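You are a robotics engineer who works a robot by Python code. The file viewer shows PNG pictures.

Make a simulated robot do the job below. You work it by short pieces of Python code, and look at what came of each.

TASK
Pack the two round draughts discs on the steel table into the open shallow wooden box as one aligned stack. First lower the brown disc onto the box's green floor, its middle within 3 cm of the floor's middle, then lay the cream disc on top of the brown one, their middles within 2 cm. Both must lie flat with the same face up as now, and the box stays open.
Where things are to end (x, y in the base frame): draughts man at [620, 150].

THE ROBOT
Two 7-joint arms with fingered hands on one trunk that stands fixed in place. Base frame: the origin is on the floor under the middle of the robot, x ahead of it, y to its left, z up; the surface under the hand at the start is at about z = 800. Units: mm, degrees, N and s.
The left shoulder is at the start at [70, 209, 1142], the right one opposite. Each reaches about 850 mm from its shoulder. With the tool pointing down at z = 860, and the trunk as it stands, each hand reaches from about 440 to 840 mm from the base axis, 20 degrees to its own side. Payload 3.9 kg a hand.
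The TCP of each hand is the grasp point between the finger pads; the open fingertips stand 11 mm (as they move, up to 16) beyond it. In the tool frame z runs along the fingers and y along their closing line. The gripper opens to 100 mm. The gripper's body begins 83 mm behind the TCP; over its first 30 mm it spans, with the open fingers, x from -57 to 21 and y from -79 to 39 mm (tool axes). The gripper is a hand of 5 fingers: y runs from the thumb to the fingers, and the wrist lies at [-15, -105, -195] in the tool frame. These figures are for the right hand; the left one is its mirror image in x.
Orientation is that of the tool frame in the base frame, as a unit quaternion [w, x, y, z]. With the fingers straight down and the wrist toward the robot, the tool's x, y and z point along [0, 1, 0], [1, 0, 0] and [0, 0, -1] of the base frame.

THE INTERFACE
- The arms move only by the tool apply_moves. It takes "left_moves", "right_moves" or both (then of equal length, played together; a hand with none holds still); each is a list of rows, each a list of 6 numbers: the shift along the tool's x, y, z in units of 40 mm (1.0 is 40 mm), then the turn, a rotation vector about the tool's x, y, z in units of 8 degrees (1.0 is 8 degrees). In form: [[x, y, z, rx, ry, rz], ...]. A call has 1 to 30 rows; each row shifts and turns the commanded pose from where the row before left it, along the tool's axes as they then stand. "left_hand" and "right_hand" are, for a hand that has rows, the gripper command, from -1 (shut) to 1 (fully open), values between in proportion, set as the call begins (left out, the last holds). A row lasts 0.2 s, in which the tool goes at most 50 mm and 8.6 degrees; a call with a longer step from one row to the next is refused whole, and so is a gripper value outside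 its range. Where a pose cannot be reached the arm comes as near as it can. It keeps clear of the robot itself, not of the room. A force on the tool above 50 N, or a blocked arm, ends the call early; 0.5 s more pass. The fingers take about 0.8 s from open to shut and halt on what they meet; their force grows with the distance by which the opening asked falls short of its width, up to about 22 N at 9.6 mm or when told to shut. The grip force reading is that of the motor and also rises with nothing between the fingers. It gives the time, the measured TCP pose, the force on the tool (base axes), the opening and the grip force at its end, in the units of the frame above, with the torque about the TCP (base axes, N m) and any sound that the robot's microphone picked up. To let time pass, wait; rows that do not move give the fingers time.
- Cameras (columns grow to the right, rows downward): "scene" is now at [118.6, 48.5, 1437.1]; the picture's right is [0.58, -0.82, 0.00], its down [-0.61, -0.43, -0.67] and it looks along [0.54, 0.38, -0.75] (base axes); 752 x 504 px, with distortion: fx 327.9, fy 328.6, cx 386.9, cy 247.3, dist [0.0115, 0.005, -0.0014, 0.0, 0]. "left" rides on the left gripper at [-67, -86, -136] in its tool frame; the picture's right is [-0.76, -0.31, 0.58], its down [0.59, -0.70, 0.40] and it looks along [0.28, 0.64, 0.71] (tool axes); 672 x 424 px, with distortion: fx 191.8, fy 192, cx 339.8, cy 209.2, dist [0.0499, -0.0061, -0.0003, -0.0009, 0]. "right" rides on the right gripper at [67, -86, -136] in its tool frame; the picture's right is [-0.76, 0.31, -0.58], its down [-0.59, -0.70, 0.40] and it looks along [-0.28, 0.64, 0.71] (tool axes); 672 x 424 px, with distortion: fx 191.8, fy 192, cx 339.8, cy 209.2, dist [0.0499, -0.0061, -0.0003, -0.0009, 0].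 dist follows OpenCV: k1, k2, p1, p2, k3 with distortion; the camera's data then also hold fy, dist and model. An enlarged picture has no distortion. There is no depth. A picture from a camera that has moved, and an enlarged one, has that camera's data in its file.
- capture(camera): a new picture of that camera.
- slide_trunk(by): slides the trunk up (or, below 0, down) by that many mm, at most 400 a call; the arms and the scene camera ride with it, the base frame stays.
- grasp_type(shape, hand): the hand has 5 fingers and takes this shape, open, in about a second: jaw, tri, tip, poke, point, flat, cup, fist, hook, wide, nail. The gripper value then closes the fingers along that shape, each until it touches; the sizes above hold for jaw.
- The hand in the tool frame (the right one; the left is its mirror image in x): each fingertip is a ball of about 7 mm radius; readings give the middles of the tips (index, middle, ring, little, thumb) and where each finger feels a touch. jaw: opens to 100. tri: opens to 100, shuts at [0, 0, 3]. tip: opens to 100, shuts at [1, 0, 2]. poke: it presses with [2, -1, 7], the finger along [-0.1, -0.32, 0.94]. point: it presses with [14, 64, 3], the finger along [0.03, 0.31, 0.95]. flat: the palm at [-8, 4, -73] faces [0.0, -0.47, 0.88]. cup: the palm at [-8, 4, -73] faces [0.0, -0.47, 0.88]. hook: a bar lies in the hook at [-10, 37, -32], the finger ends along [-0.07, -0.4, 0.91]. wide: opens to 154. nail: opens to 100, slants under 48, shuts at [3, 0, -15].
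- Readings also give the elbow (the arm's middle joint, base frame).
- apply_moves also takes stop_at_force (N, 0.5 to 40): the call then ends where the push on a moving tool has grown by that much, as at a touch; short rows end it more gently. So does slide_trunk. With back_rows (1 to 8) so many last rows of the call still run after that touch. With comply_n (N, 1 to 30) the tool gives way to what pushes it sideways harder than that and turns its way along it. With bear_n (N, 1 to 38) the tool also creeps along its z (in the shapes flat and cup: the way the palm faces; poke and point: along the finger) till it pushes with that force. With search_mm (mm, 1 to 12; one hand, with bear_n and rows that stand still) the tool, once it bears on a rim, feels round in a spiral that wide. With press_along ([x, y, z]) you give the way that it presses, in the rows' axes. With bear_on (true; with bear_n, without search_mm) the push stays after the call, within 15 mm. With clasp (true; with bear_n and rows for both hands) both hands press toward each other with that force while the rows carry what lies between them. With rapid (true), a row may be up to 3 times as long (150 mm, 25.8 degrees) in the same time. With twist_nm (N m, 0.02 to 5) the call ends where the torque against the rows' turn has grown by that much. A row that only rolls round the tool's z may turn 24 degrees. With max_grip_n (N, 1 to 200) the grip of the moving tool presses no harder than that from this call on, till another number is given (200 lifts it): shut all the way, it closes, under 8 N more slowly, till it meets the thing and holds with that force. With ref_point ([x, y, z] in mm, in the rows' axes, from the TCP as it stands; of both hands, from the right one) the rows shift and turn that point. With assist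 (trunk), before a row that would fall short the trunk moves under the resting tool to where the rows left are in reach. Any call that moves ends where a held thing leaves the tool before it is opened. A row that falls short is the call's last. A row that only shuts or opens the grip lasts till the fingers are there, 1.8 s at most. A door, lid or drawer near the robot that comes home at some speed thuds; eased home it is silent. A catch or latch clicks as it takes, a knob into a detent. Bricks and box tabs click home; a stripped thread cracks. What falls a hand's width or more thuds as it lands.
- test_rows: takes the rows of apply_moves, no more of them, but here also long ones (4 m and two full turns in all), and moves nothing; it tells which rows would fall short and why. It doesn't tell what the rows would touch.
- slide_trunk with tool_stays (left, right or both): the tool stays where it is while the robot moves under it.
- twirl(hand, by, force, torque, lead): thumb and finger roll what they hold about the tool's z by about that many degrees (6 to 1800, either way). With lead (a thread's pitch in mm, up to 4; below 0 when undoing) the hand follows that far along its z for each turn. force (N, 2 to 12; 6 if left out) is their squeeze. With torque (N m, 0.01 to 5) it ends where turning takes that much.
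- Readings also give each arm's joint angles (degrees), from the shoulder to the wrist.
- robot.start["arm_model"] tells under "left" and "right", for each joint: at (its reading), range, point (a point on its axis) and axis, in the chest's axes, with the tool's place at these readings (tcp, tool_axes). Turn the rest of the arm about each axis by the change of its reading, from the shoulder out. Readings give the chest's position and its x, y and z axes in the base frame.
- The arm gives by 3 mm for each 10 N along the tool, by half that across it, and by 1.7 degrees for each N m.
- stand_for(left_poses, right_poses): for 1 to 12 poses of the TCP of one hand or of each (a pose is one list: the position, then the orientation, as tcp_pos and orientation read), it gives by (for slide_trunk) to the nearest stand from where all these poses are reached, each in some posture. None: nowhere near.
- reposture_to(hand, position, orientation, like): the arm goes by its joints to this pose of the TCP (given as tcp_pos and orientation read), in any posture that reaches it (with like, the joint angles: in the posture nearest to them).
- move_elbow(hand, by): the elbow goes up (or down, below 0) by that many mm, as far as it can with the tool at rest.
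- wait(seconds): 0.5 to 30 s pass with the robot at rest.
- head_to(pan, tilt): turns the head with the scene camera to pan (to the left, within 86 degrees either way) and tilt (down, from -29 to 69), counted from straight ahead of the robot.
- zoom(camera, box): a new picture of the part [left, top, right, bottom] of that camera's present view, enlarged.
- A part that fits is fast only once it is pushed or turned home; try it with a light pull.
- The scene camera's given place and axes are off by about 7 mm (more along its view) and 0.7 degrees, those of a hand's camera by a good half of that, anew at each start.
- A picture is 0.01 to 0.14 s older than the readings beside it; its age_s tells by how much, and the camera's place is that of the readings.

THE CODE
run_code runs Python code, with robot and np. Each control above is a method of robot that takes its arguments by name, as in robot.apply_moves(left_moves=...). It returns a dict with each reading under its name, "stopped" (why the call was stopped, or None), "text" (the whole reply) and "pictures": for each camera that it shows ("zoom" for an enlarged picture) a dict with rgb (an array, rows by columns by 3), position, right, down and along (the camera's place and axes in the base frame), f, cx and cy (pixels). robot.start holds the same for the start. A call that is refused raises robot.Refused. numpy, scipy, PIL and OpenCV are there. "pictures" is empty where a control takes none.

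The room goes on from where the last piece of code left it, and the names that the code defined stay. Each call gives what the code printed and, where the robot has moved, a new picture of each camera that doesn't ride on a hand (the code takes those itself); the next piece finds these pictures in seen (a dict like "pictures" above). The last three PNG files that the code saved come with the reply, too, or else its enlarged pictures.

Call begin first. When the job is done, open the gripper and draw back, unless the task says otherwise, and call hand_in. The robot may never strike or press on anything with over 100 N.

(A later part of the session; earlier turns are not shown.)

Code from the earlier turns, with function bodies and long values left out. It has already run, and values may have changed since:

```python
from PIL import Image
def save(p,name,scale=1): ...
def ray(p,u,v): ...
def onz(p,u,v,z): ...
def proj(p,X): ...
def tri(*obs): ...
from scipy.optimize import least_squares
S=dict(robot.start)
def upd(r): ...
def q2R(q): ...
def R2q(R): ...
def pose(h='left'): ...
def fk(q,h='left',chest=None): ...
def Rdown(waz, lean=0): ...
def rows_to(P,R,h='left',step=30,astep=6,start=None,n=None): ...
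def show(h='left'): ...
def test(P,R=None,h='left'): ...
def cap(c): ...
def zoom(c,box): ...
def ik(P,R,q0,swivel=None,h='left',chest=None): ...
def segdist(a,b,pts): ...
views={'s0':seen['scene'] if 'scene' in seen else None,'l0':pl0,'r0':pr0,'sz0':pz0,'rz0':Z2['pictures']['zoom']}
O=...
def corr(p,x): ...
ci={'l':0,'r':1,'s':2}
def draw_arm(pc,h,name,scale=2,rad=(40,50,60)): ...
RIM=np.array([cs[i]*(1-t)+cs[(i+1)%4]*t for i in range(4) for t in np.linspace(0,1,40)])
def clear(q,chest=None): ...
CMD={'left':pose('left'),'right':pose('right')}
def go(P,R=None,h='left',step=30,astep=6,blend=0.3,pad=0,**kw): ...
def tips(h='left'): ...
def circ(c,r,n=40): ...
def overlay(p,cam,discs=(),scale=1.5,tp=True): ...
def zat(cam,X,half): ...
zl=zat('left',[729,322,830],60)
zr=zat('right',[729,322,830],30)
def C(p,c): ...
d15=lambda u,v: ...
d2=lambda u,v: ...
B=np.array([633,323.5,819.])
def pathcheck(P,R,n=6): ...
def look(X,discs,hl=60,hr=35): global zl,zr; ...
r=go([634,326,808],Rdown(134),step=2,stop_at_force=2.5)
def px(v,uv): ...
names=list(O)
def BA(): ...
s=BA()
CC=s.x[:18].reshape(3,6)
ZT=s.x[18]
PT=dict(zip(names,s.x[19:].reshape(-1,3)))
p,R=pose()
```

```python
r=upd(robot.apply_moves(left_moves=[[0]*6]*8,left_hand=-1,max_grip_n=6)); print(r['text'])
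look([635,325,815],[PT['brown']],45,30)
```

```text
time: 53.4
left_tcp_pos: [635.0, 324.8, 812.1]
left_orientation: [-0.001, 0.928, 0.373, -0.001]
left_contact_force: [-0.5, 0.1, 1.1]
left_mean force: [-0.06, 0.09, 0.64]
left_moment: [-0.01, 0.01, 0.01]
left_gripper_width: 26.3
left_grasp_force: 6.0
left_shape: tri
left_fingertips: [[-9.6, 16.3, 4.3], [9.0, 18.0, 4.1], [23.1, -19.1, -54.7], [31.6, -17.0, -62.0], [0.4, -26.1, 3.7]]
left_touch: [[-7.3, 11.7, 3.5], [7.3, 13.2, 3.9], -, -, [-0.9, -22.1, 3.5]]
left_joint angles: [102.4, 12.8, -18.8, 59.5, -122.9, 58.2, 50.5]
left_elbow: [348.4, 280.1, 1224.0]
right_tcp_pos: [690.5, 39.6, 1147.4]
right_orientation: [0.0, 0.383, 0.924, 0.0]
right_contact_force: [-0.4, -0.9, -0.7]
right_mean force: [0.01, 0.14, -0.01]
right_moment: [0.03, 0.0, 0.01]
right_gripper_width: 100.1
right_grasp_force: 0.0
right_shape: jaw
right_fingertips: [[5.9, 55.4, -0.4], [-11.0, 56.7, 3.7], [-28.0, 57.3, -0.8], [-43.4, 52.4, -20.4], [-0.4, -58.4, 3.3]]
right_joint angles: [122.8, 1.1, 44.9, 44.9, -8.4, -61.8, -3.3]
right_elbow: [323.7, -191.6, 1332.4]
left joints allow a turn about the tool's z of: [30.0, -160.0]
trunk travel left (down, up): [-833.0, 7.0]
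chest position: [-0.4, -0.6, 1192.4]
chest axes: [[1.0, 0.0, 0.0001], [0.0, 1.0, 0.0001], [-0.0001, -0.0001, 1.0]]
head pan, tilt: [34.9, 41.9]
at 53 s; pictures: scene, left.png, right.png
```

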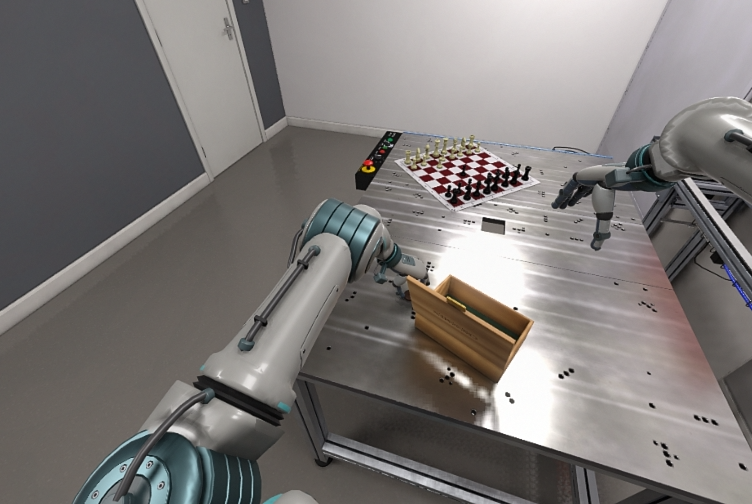

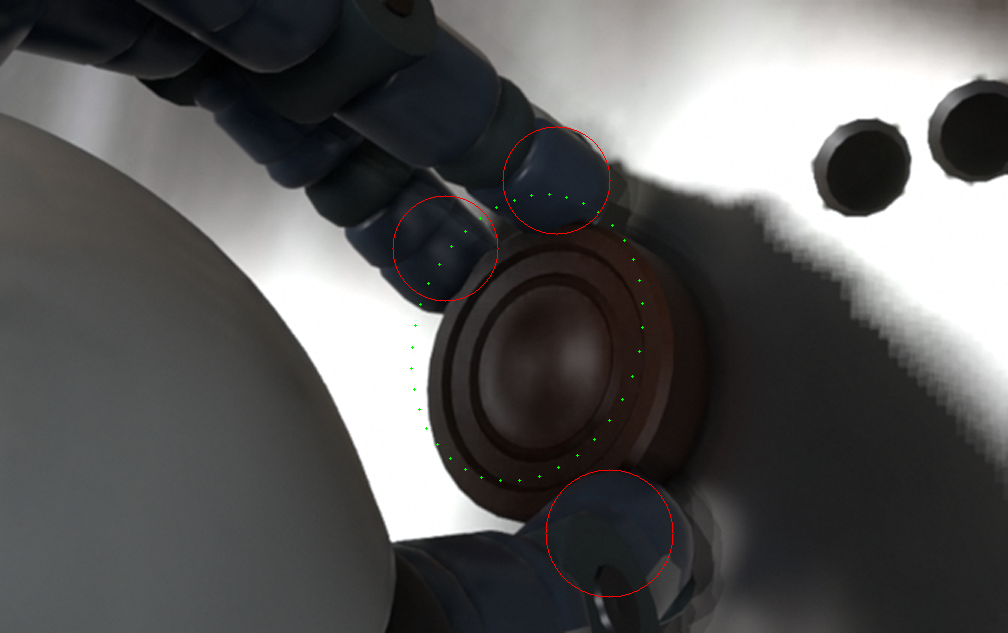

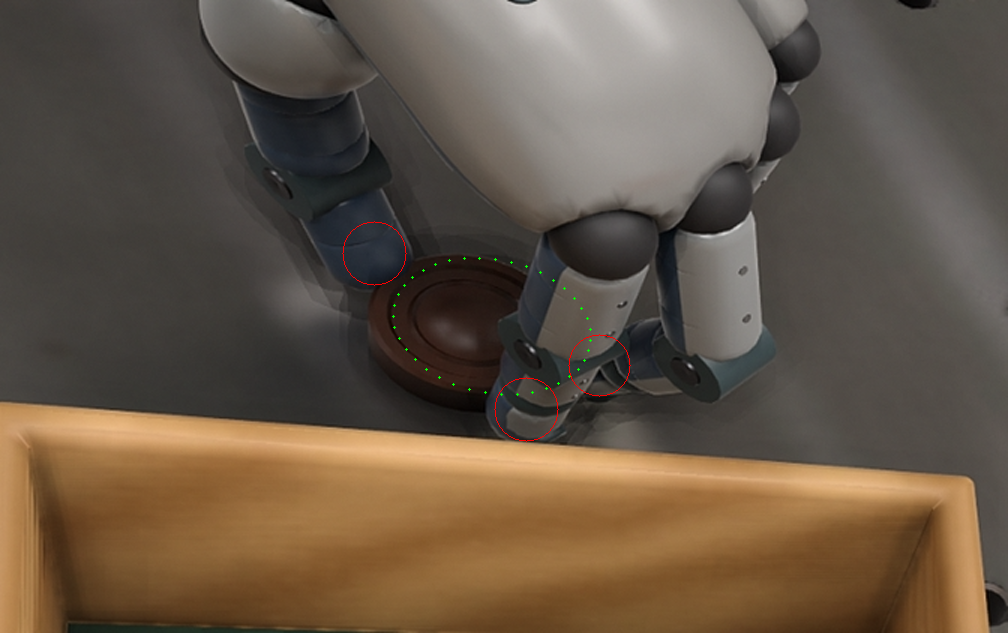

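```python
go([635,325,840],step=5)
go([635,327,920],step=12)
print(S.get('left_touch'),S['left_fingertips'])
p,R=pose(); D=p+R@np.array([0,-3.7,2.0])
look(D,[D],45,30)
```

```text
t 55.0 left [635.7 325.2 840.2] waz 133.8 z [-0.  0. -1.] F [-0.5, -0.8, 0.6] w 26.2 g 6.0 stop None
   q [107.0, 11.7, -20.5, 63.1, -123.9, 59.5, 50.8] elbow [347.2, 280.1, 1246.5] chest [-0.3, -0.5, 1192.4]
t 57.0 left [633.9 328.1 920.2] waz 133.8 z [-0. -0. -1.] F [-0.4, 0.2, 0.5] w 26.2 g 6.4 stop None
   q [118.1, 9.2, -24.3, 69.5, -129.0, 64.1, 53.9] elbow [332.8, 265.4, 1301.9] chest [0.3, -0.9, 1192.9]
[[-7.2, 12.0, 3.4], [6.8, 13.0, 4.3], None, None, [0.4, -20.6, 3.2]] [[-9.6, 16.3, 4.3], [9.0, 18.0, 4.1], [23.1, -19.1, -54.7], [31.6, -17.0, -62.0], [0.4, -26.1, 3.7]]
at 57 s; pictures: scene, left.png, right.png
```

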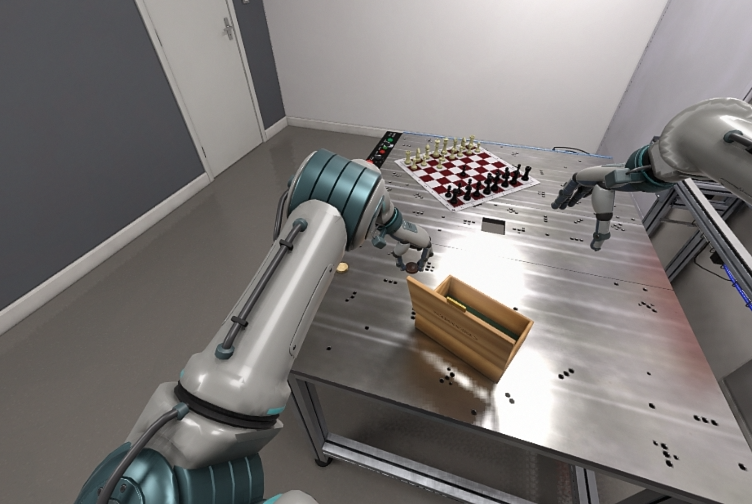

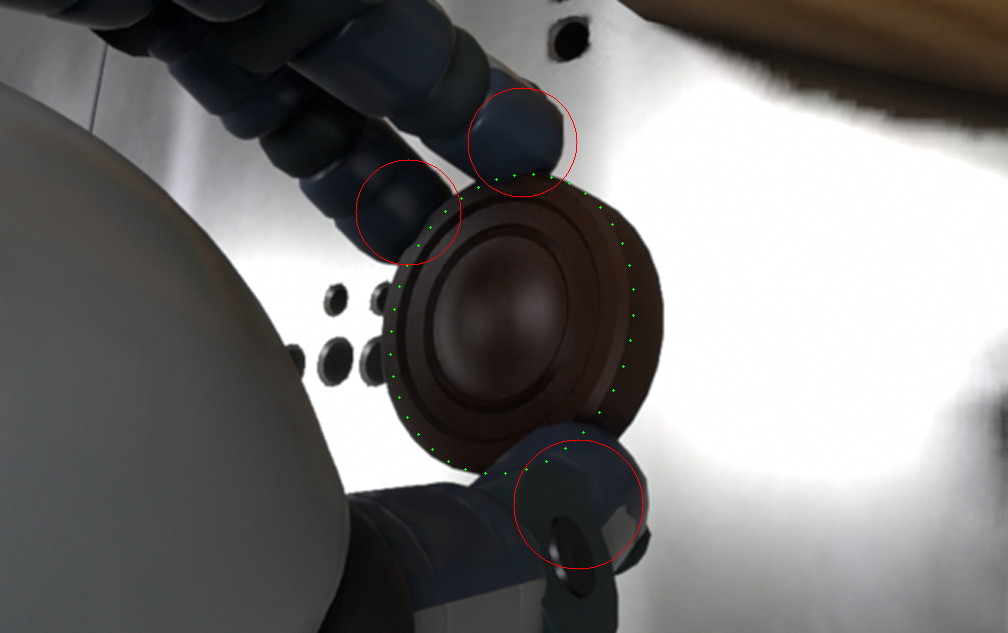

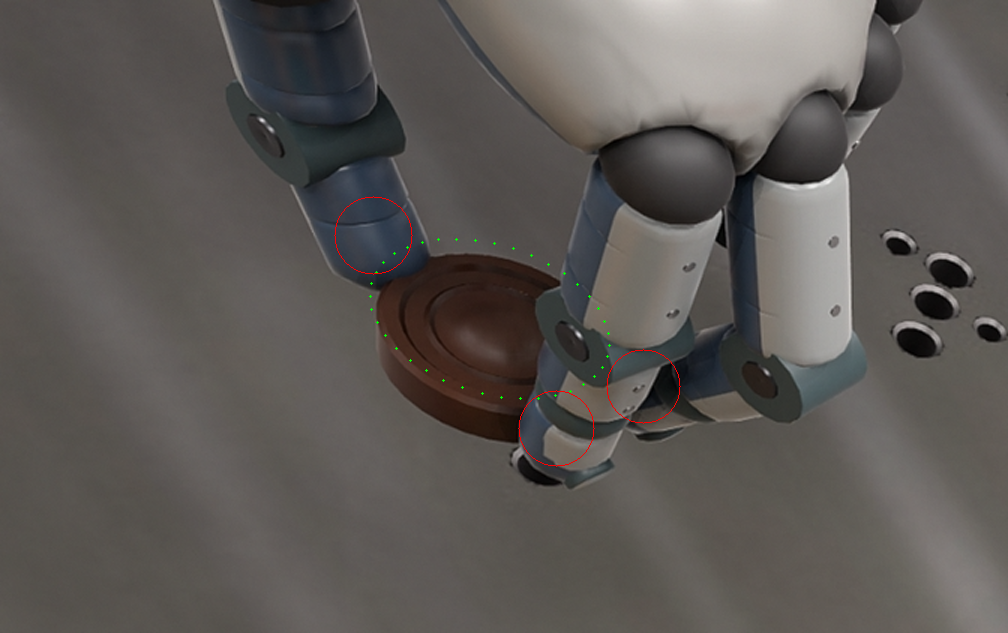

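```python
go([670,-20,1130],h='right',step=20)
go([635,327,955],step=12)
lA=np.array([513,272,1024.]);lB=np.array([491,45,1024.]);hA=np.array([552,268,876.]);hB=np.array([531,40,876.])
LID=np.array([(1-s)*((1-t)*lA+t*lB)+s*((1-t)*hA+t*hB) for s in np.linspace(0,1,20) for t in np.linspace(0,1,40)])
RIM[:,2]=876
pathcheck([624,148,955],Rdown(80),8)
rows=rows_to([624,148,955],Rdown(80),start=CMD['left'])+rows_to([624,148,815],Rdown(80),start=(np.array([624,148,955.]),Rdown(80)))
print(robot.test_rows(left_moves=rows)['text'])
```

```text
t 58.4 right [ 672.   -18.4 1131.9] waz -135.0 z [ 0.  0. -1.] F [0.1, 0.4, 0.2] w 100.1 g 0.0 stop None
   q [129.3, 12.6, 41.9, 63.3, -11.7, -53.3, -7.6] elbow [303.8, -252.7, 1356.4] chest [0.1, -0.8, 1192.9]
t 59.3 left [633.9 328.9 955.1] waz 133.8 z [-0.  0. -1.] F [-0.6, 0.1, 0.4] w 26.2 g 6.1 stop None
   q [121.9, 7.6, -26.5, 70.6, -131.1, 67.3, 55.5] elbow [325.7, 257.4, 1320.0] chest [-0.1, -1.2, 1192.9]
0.0 [ 122.    8.  -26.   71. -131.   67.   55.] 0.0 {'fore': 196, 'wr': 199, 'cam': 99, 'camrim': 230}
0.14 [ 121.    7.  -24.   69. -135.   71.   51.] 0.0 {'fore': 188, 'wr': 190, 'cam': 91, 'camrim': 226}
0.29 [ 121.    6.  -22.   68. -139.   74.   48.] 0.0 {'fore': 180, 'wr': 183, 'cam': 85, 'camrim': 223}
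0.43 [ 120.    4.  -20.   66. -142.   78.   44.] 0.0 {'fore': 175, 'wr': 177, 'cam': 79, 'camrim': 219}
0.57 [ 118.    3.  -18.   63. -146.   82.   40.] 0.0 {'fore': 172, 'wr': 175, 'cam': 77, 'camrim': 217}
0.71 [ 117.    1.  -17.   60. -150.   86.   37.] 0.0 {'fore': 172, 'wr': 177, 'cam': 78, 'camrim': 215}
0.86 [ 115.   -1.  -15.   56. -155.   91.   33.] 0.0 {'fore': 175, 'wr': 182, 'cam': 83, 'camrim': 215}
1.0 [ 113.   -2.  -13.   51. -159.   96.   30.] 0.0 {'fore': 179, 'wr': 193, 'cam': 92, 'camrim': 216}
every row is in reach
left fingertips at the last pose, as now bent (base frame): [[613.0, 133.0, 811.0], [630.0, 129.0, 811.0], [650.0, 163.0, 870.0], [659.0, 160.0, 877.0], [629.0, 174.0, 812.0]]
at 59 s; pictures: scene
```

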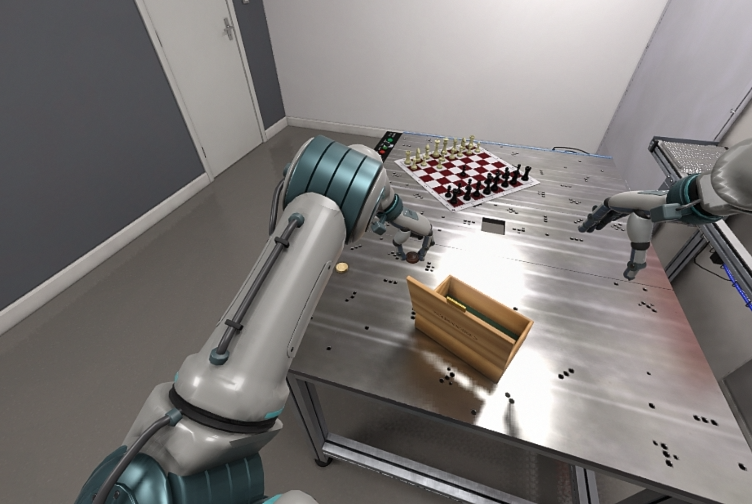

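```python
go([624,148,955],Rdown(80),step=12,astep=3.5)
print(clear(S['left_joint angles']),S.get('left_touch'))
save(cap('right'),'r.png',2); save(cap('left'),'l.png',2); save(zoom('scene',[330,150,600,390]),'z.png',1.5)
```

```text
t 62.9 left [624.3 148.3 954.7] waz 80.4 z [-0. -0. -1.] F [0.2, 0.6, -0.2] w 25.7 g 6.8 stop None
   q [111.0, -7.0, -22.8, 51.0, -150.5, 99.8, 25.6] elbow [348.2, 185.0, 1269.1] chest [0.3, -1.2, 1193.3]
{'fore': 178, 'wr': 192, 'cam': 91, 'camrim': 215} [[-6.7, 12.4, 4.2], [6.3, 11.9, 2.9], None, None, [-1.6, -20.8, 3.1]]
at 63 s; pictures: scene, r.png, l.png, z.png
```

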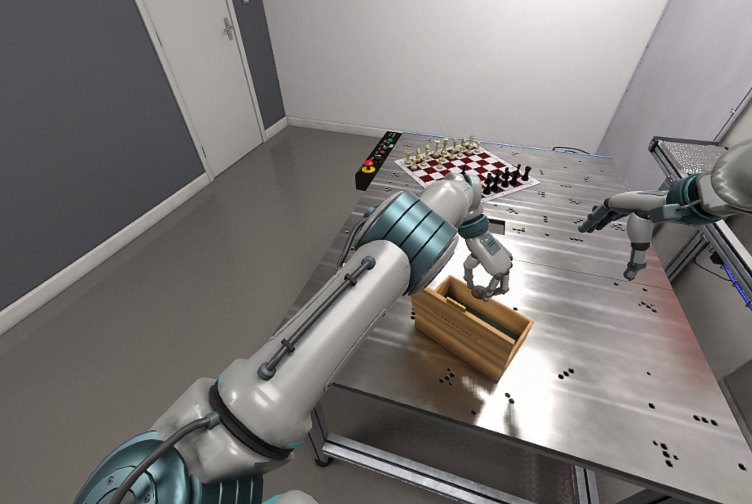

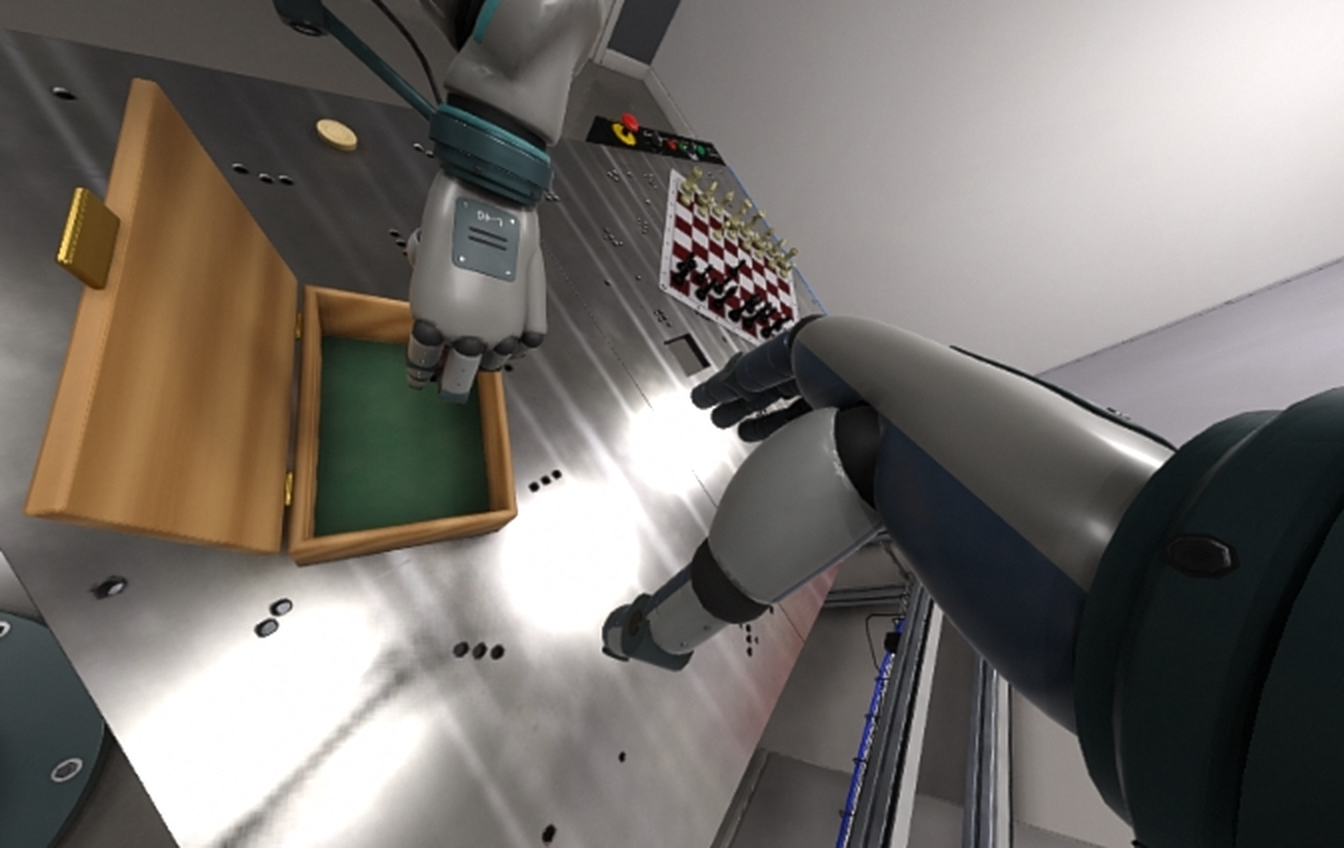

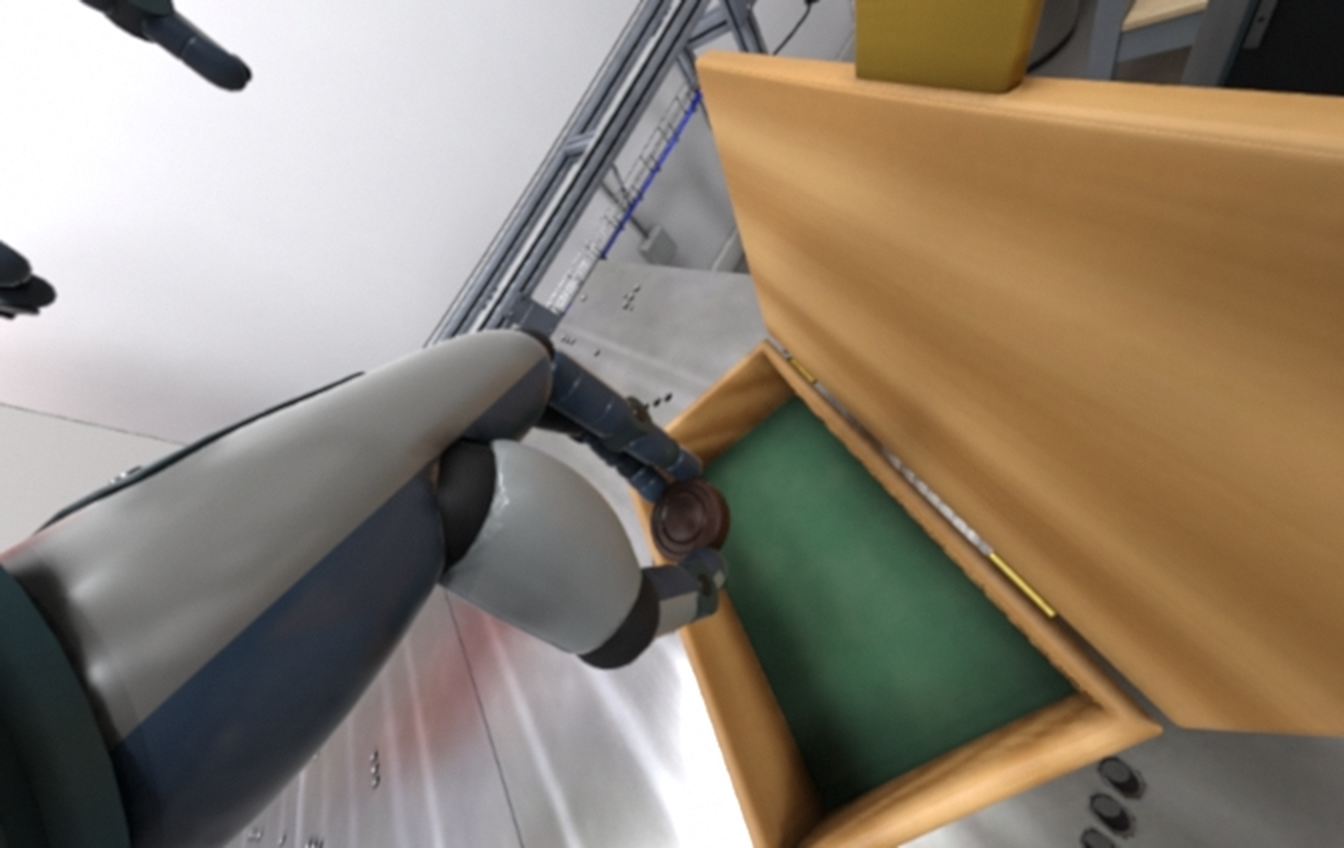

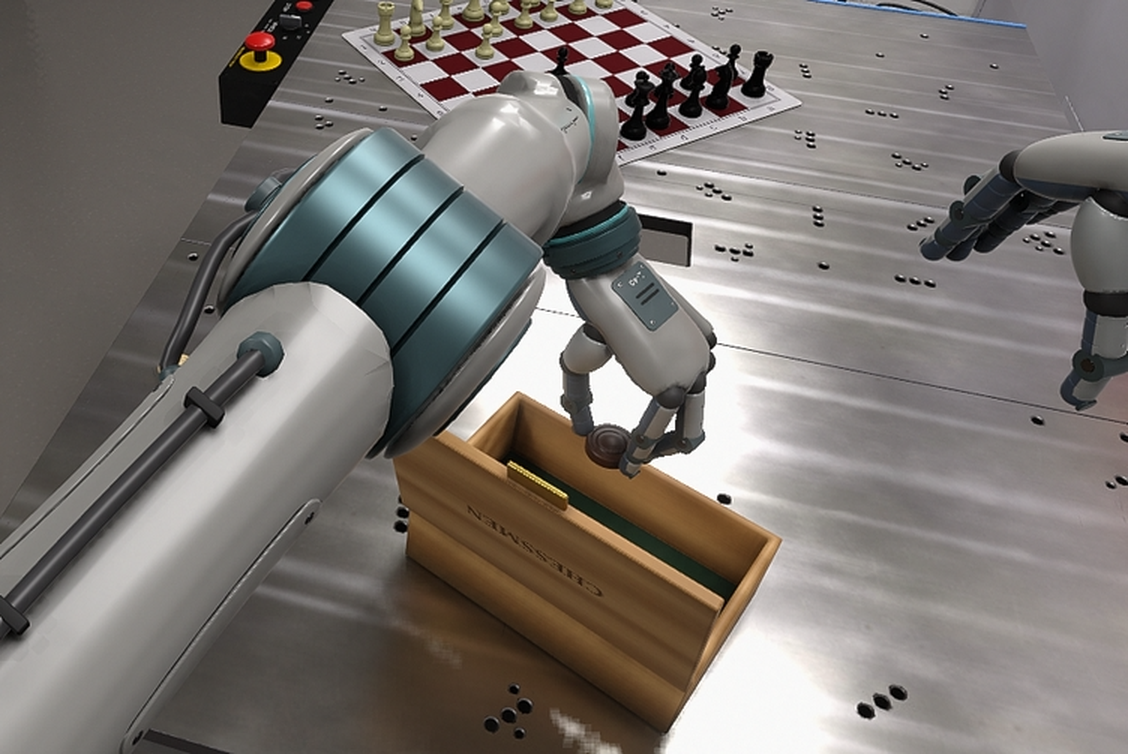

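```python
views['r7']=cap('right'); views['l7']=cap('left')
la=tri((C(views['r7'],'r'),*d2(84,190)),(C(views['sz1'],'s'),*d2(749,431))); lb=tri((C(views['r7'],'r'),*d2(60,262)),(C(views['sz1'],'s'),*d2(839,484)))
print(la,lb)
LID=np.vstack([LID,np.linspace(la[0],lb[0],12)])
l7=C(views['l7'],'l'); r7=C(views['r7'],'r')
fl=[onz(l7,*d2(*u),809) for u in[(797,396),(1078,691),(824,811)]]; print('floor NR,NL,FL',fl,'mid',(fl[0]+fl[2])/2)
pathcheck([624,146,820],Rdown(80),5)
go([624,146,880],Rdown(80),step=8,stop_at_force=4)
print(clear(S['left_joint angles']),S.get('left_touch'))
save(zoom('right',[0,0,330,210]),'r.png',2)
```

```text
(array([ 498.3,  177.9, 1036.6]), [0.2, 0.2]) (array([ 494.1,  139.4, 1037.7]), [0.4, 0.4])
floor NR,NL,FL [array([544.02,  50.44, 809.  ]), array([562.75, 260.98, 809.  ]), array([697.17, 247.07, 809.  ])] mid [620.59 148.75 809.  ]
0.0 [ 111.   -7.  -23.   51. -151.  100.   25.] 0.0 {'fore': 178, 'wr': 192, 'cam': 91, 'camrim': 216}
0.25 [ 107.   -6.  -22.   49. -149.   97.   25.] 0.0 {'fore': 152, 'wr': 172, 'cam': 71, 'camrim': 182}
0.5 [ 102.   -6.  -22.   46. -148.   94.   26.] 0.0 {'fore': 126, 'wr': 157, 'cam': 60, 'camrim': 149}
0.75 [  97.   -5.  -22.   42. -147.   92.   26.] 0.0 {'fore': 99, 'wr': 147, 'cam': 52, 'camrim': 115}
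1.0 [  90.   -3.  -22.   35. -146.   91.   28.] 0.0 {'fore': 71, 'wr': 139, 'cam': 43, 'camrim': 82}
t 66.4 left [623.  147.6 879.5] waz 80.1 z [-0. -0. -1.] F [-0.5, -0.4, 0.6] w 25.5 g 6.3 stop None
   q [100.9, -5.8, -22.8, 45.1, -146.7, 94.5, 25.5] elbow [357.5, 191.3, 1224.7] chest [0.2, -0.9, 1193.3]
{'fore': 119, 'wr': 154, 'cam': 58, 'camrim': 141} [[-7.2, 11.8, 4.2], [6.6, 11.9, 4.0], None, None, [0.2, -21.2, 2.8]]
at 66 s; pictures: scene, r.png
```

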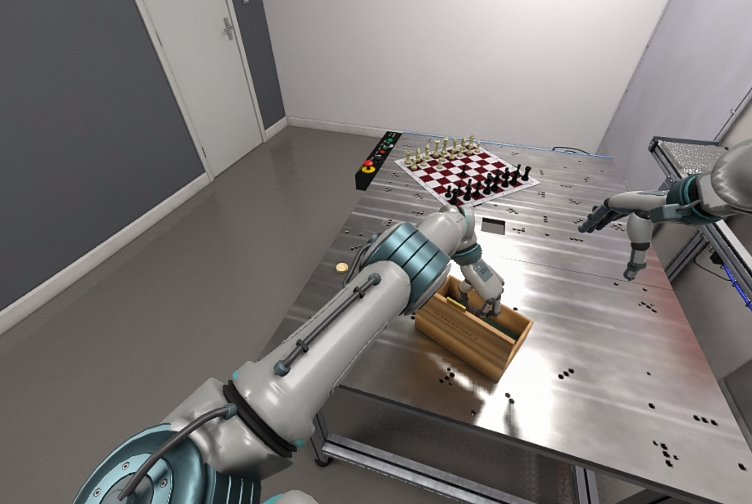

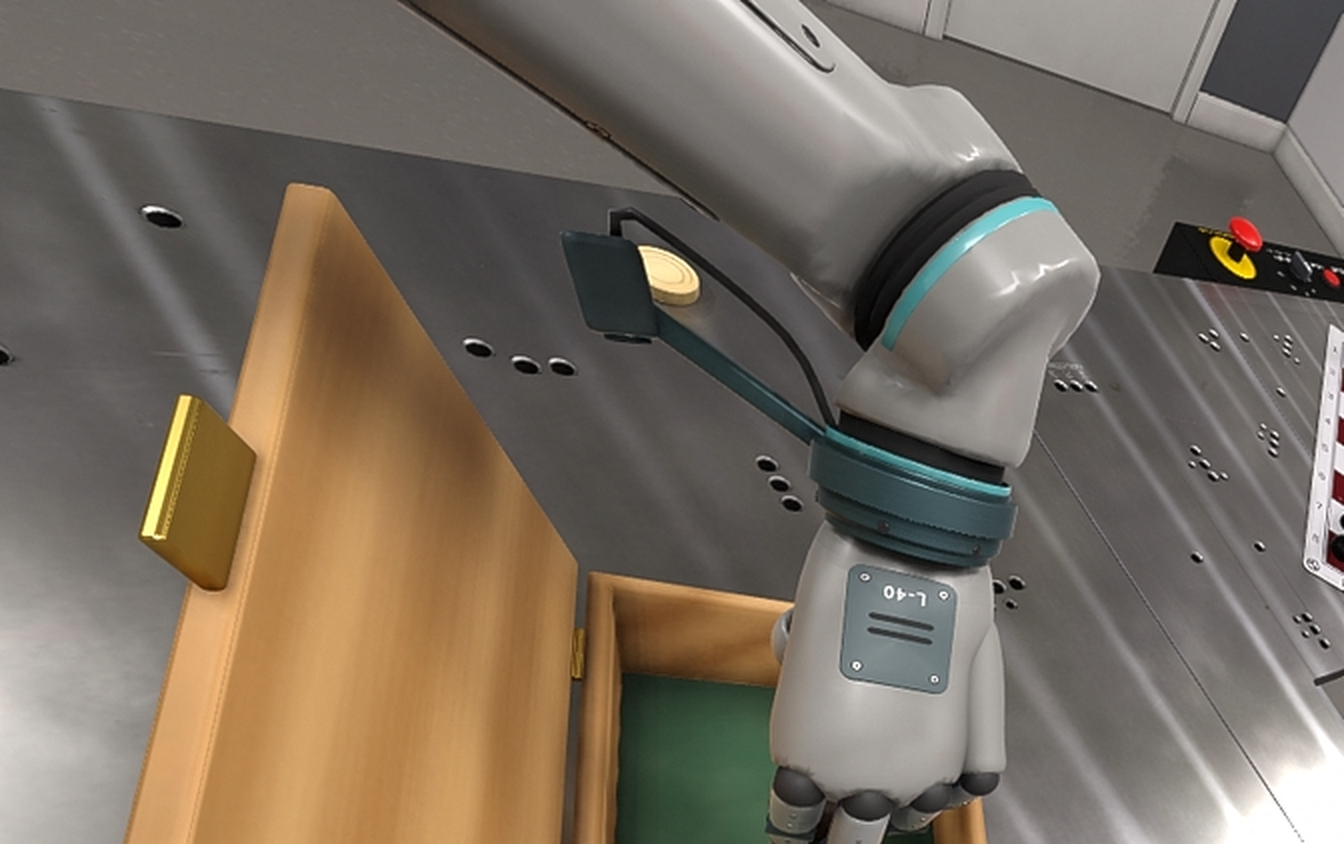

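```python
go([623,146,840],Rdown(80),step=6,stop_at_force=3)
print(clear(S['left_joint angles']),S.get('left_touch'))
save(zoom('right',[0,0,400,280]),'r.png',2); save(cap('left'),'l.png',2); save(zoom('scene',[400,250,550,380]),'z.png',1.5)
```

```text
t 68.5 left [623.2 145.2 840.3] waz 80.0 z [-0. -0. -1.] F [0.0, 0.0, 0.2] w 25.5 g 5.6 stop None
   q [93.7, -6.2, -27.0, 39.2, -141.7, 94.1, 25.3] elbow [357.8, 189.9, 1183.5] chest [-0.8, 0.9, 1191.4]
{'fore': 85, 'wr': 142, 'cam': 47, 'camrim': 100} [[-7.3, 11.5, 3.8], [6.6, 11.3, 4.4], None, None, [-0.4, -21.7, 3.2]]
at 69 s; pictures: scene, r.png, l.png, z.png
```

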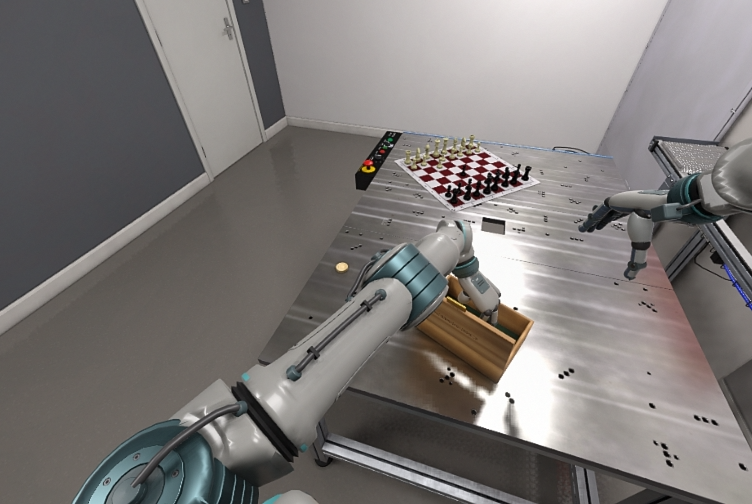

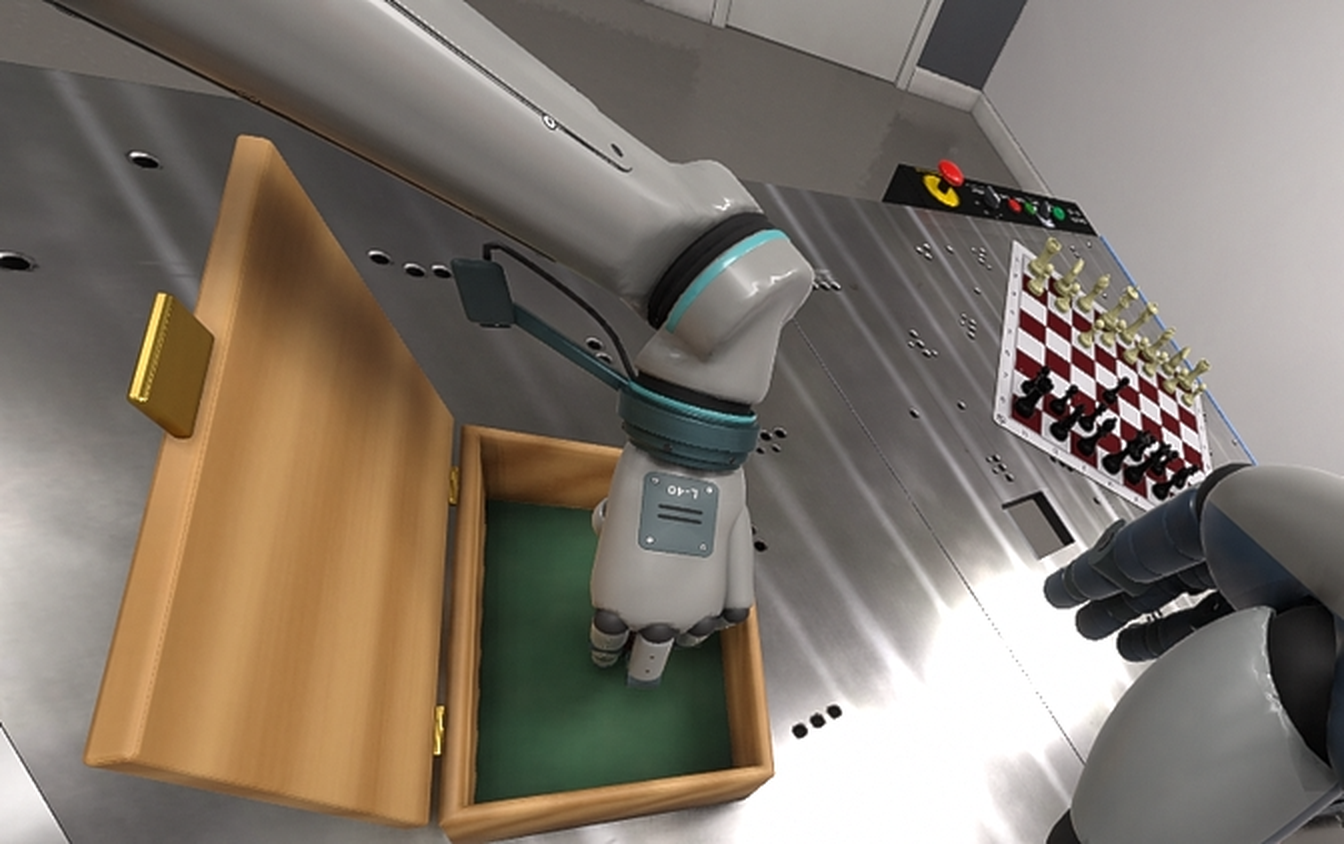

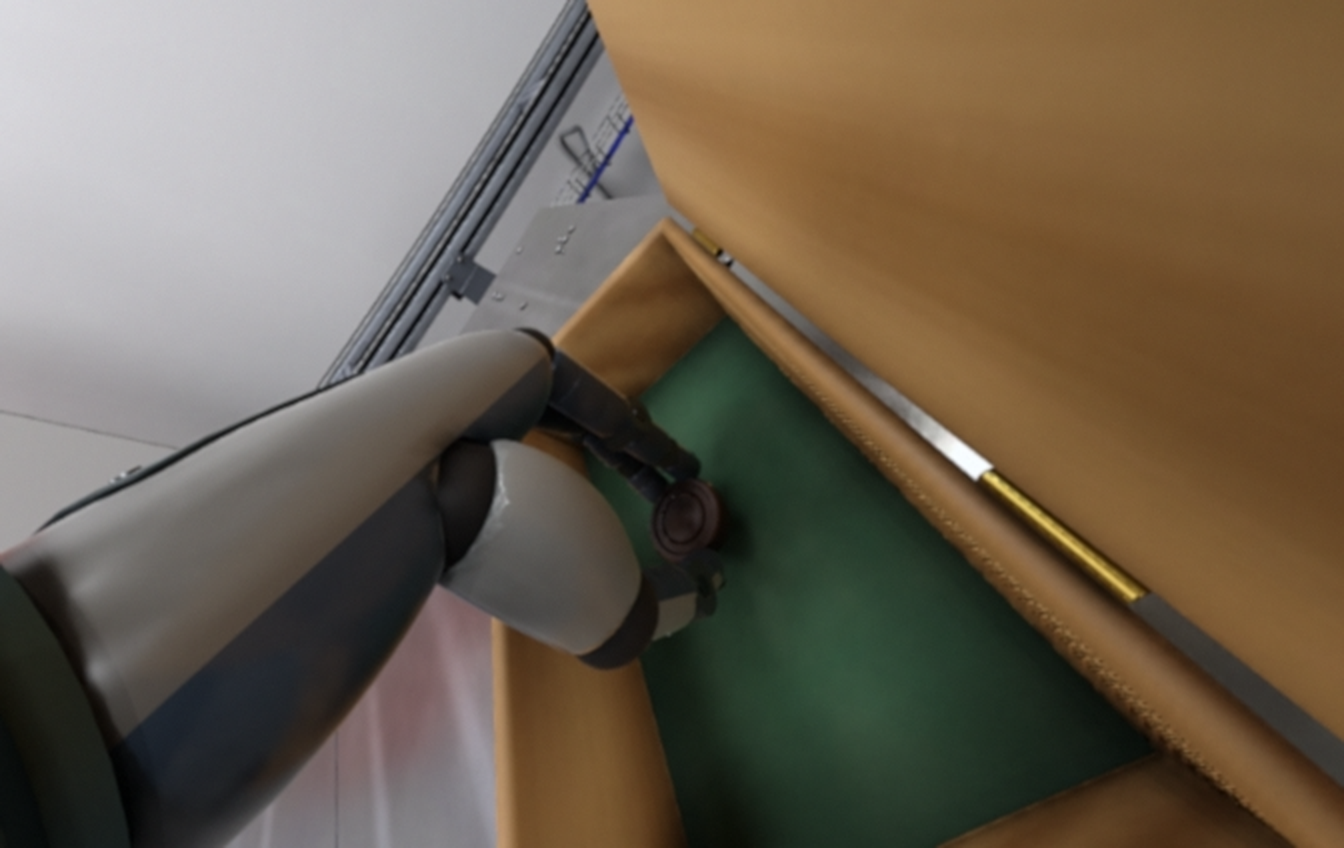

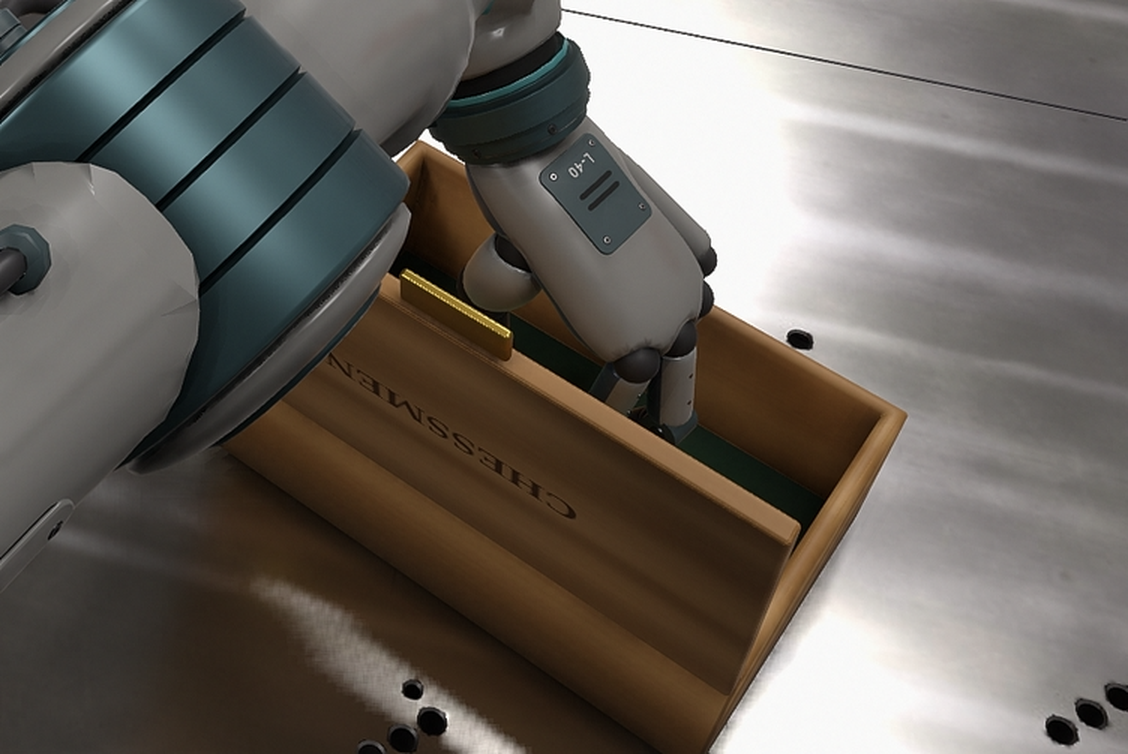

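```python
r=go([622,146,812],Rdown(80),step=1.5,stop_at_force=2)
print(clear(S['left_joint angles']),S.get('left_touch'))
p,R=pose(); D=p+R@np.array([0.5,-3.7,2.0]); print(D)
save(zoom('right',[0,0,400,280]),'r.png',2)
zl=zat('left',D,45); Image.fromarray(overlay(zl,'l',[D])).save('left.png')
```

```text
t 72.0 left [622.7 145.9 819.1] waz 80.1 z [-0. -0. -1.] F [0.4, 0.5, -0.2] w 25.5 g 5.9 stop stopped in row 15 (left hand): the force on the tool changed by as much as was asked; the commanded pose now lies on the row's line, as far along as the tool got
   q [90.3, -5.3, -27.2, 35.7, -141.0, 93.2, 26.1] elbow [356.9, 196.8, 1165.2] chest [-0.8, 0.9, 1191.4]
{'fore': 69, 'wr': 137, 'cam': 41, 'camrim': 82} [[-7.0, 11.4, 4.2], [7.3, 11.8, 3.6], None, None, [-0.7, -20.2, 2.1]]
[623.82 149.46 817.09]
at 72 s; pictures: scene, r.png, left.png
```

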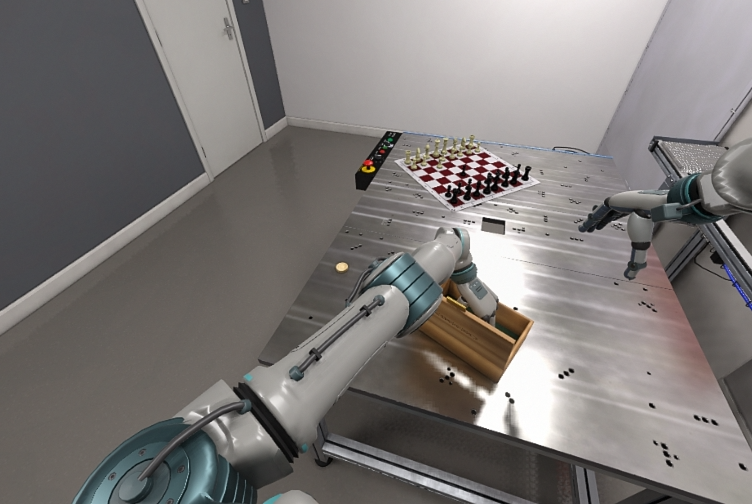

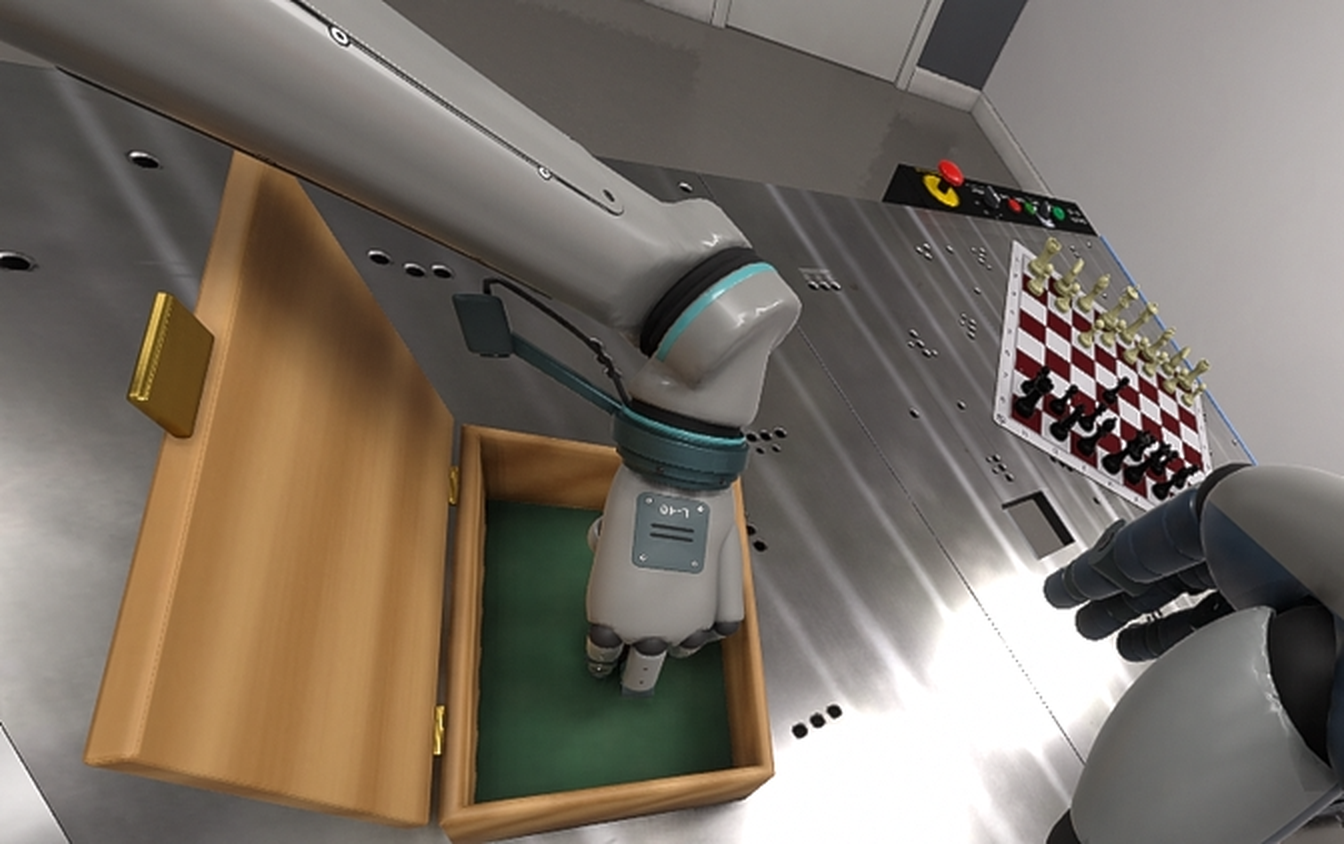

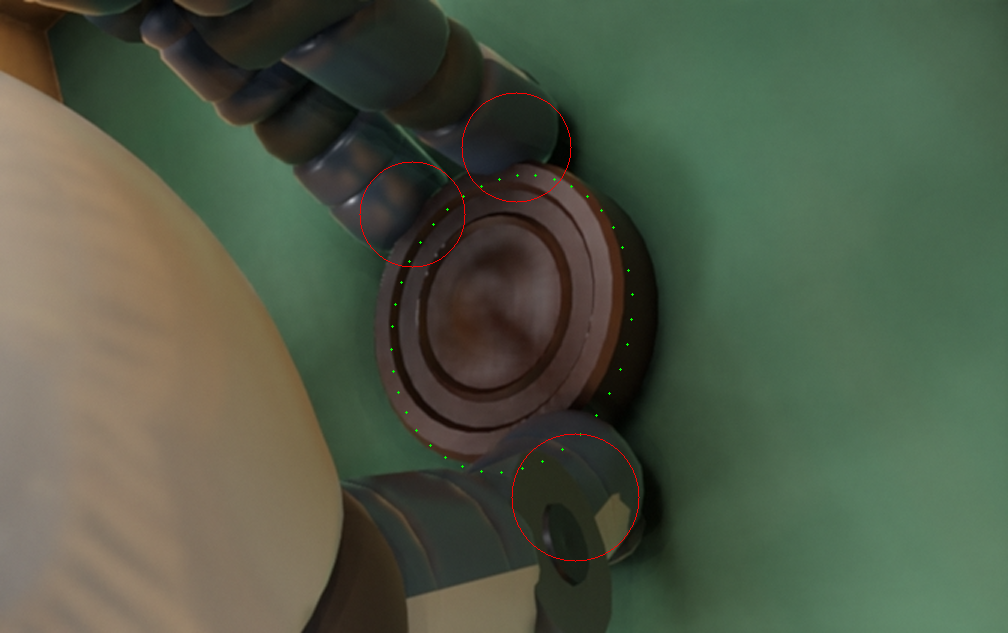

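```python
upd(robot.apply_moves(left_moves=[[0]*6]*4,left_hand=-0.02)); show(); print(S.get('left_touch'),S['left_fingertips'])
p,_=pose()
go([623,146,850],Rdown(80),step=6)
zl=zat('left',D,50); Image.fromarray(overlay(zl,'l',[D])).save('left.png'); views['l8z']=zl
go([624,147,955],Rdown(80),step=14)
save(cap('left'),'l.png',2)
```

```text
t 73.7 left [622.3 146.5 821.2] waz 80.0 z [-0. -0. -1.] F [-0.2, 0.0, 0.0] w 52.2 g 0.1 stop None
   q [90.5, -5.3, -27.2, 36.1, -141.0, 93.2, 25.8] elbow [359.0, 196.7, 1168.6] chest [-0.7, 0.9, 1191.4]
[[-7.0, 11.4, 4.2], [7.3, 11.8, 3.6], None, None, [-0.7, -20.2, 2.1]] [[-9.2, 33.1, 4.0], [9.7, 31.3, 4.2], [23.2, -16.4, -41.2], [33.9, -16.1, -49.3], [-0.1, -33.3, 2.4]]
t 75.2 left [622.1 147.4 851.3] waz 80.1 z [-0. -0. -1.] F [-0.1, -0.1, 0.3] w 52.2 g 0.0 stop None
   q [96.1, -7.1, -27.6, 42.1, -141.3, 94.7, 24.4] elbow [358.6, 185.9, 1195.4] chest [-0.8, 0.8, 1191.4]
t 77.2 left [623.3 147.1 956. ] waz 80.1 z [-0. -0. -1.] F [1.1, -0.1, 0.8] w 52.2 g 0.0 stop None
   q [110.0, -10.3, -29.5, 51.4, -145.5, 103.8, 22.2] elbow [347.4, 169.6, 1265.6] chest [-0.8, 0.9, 1191.4]
at 77 s; pictures: scene, left.png, l.png
```

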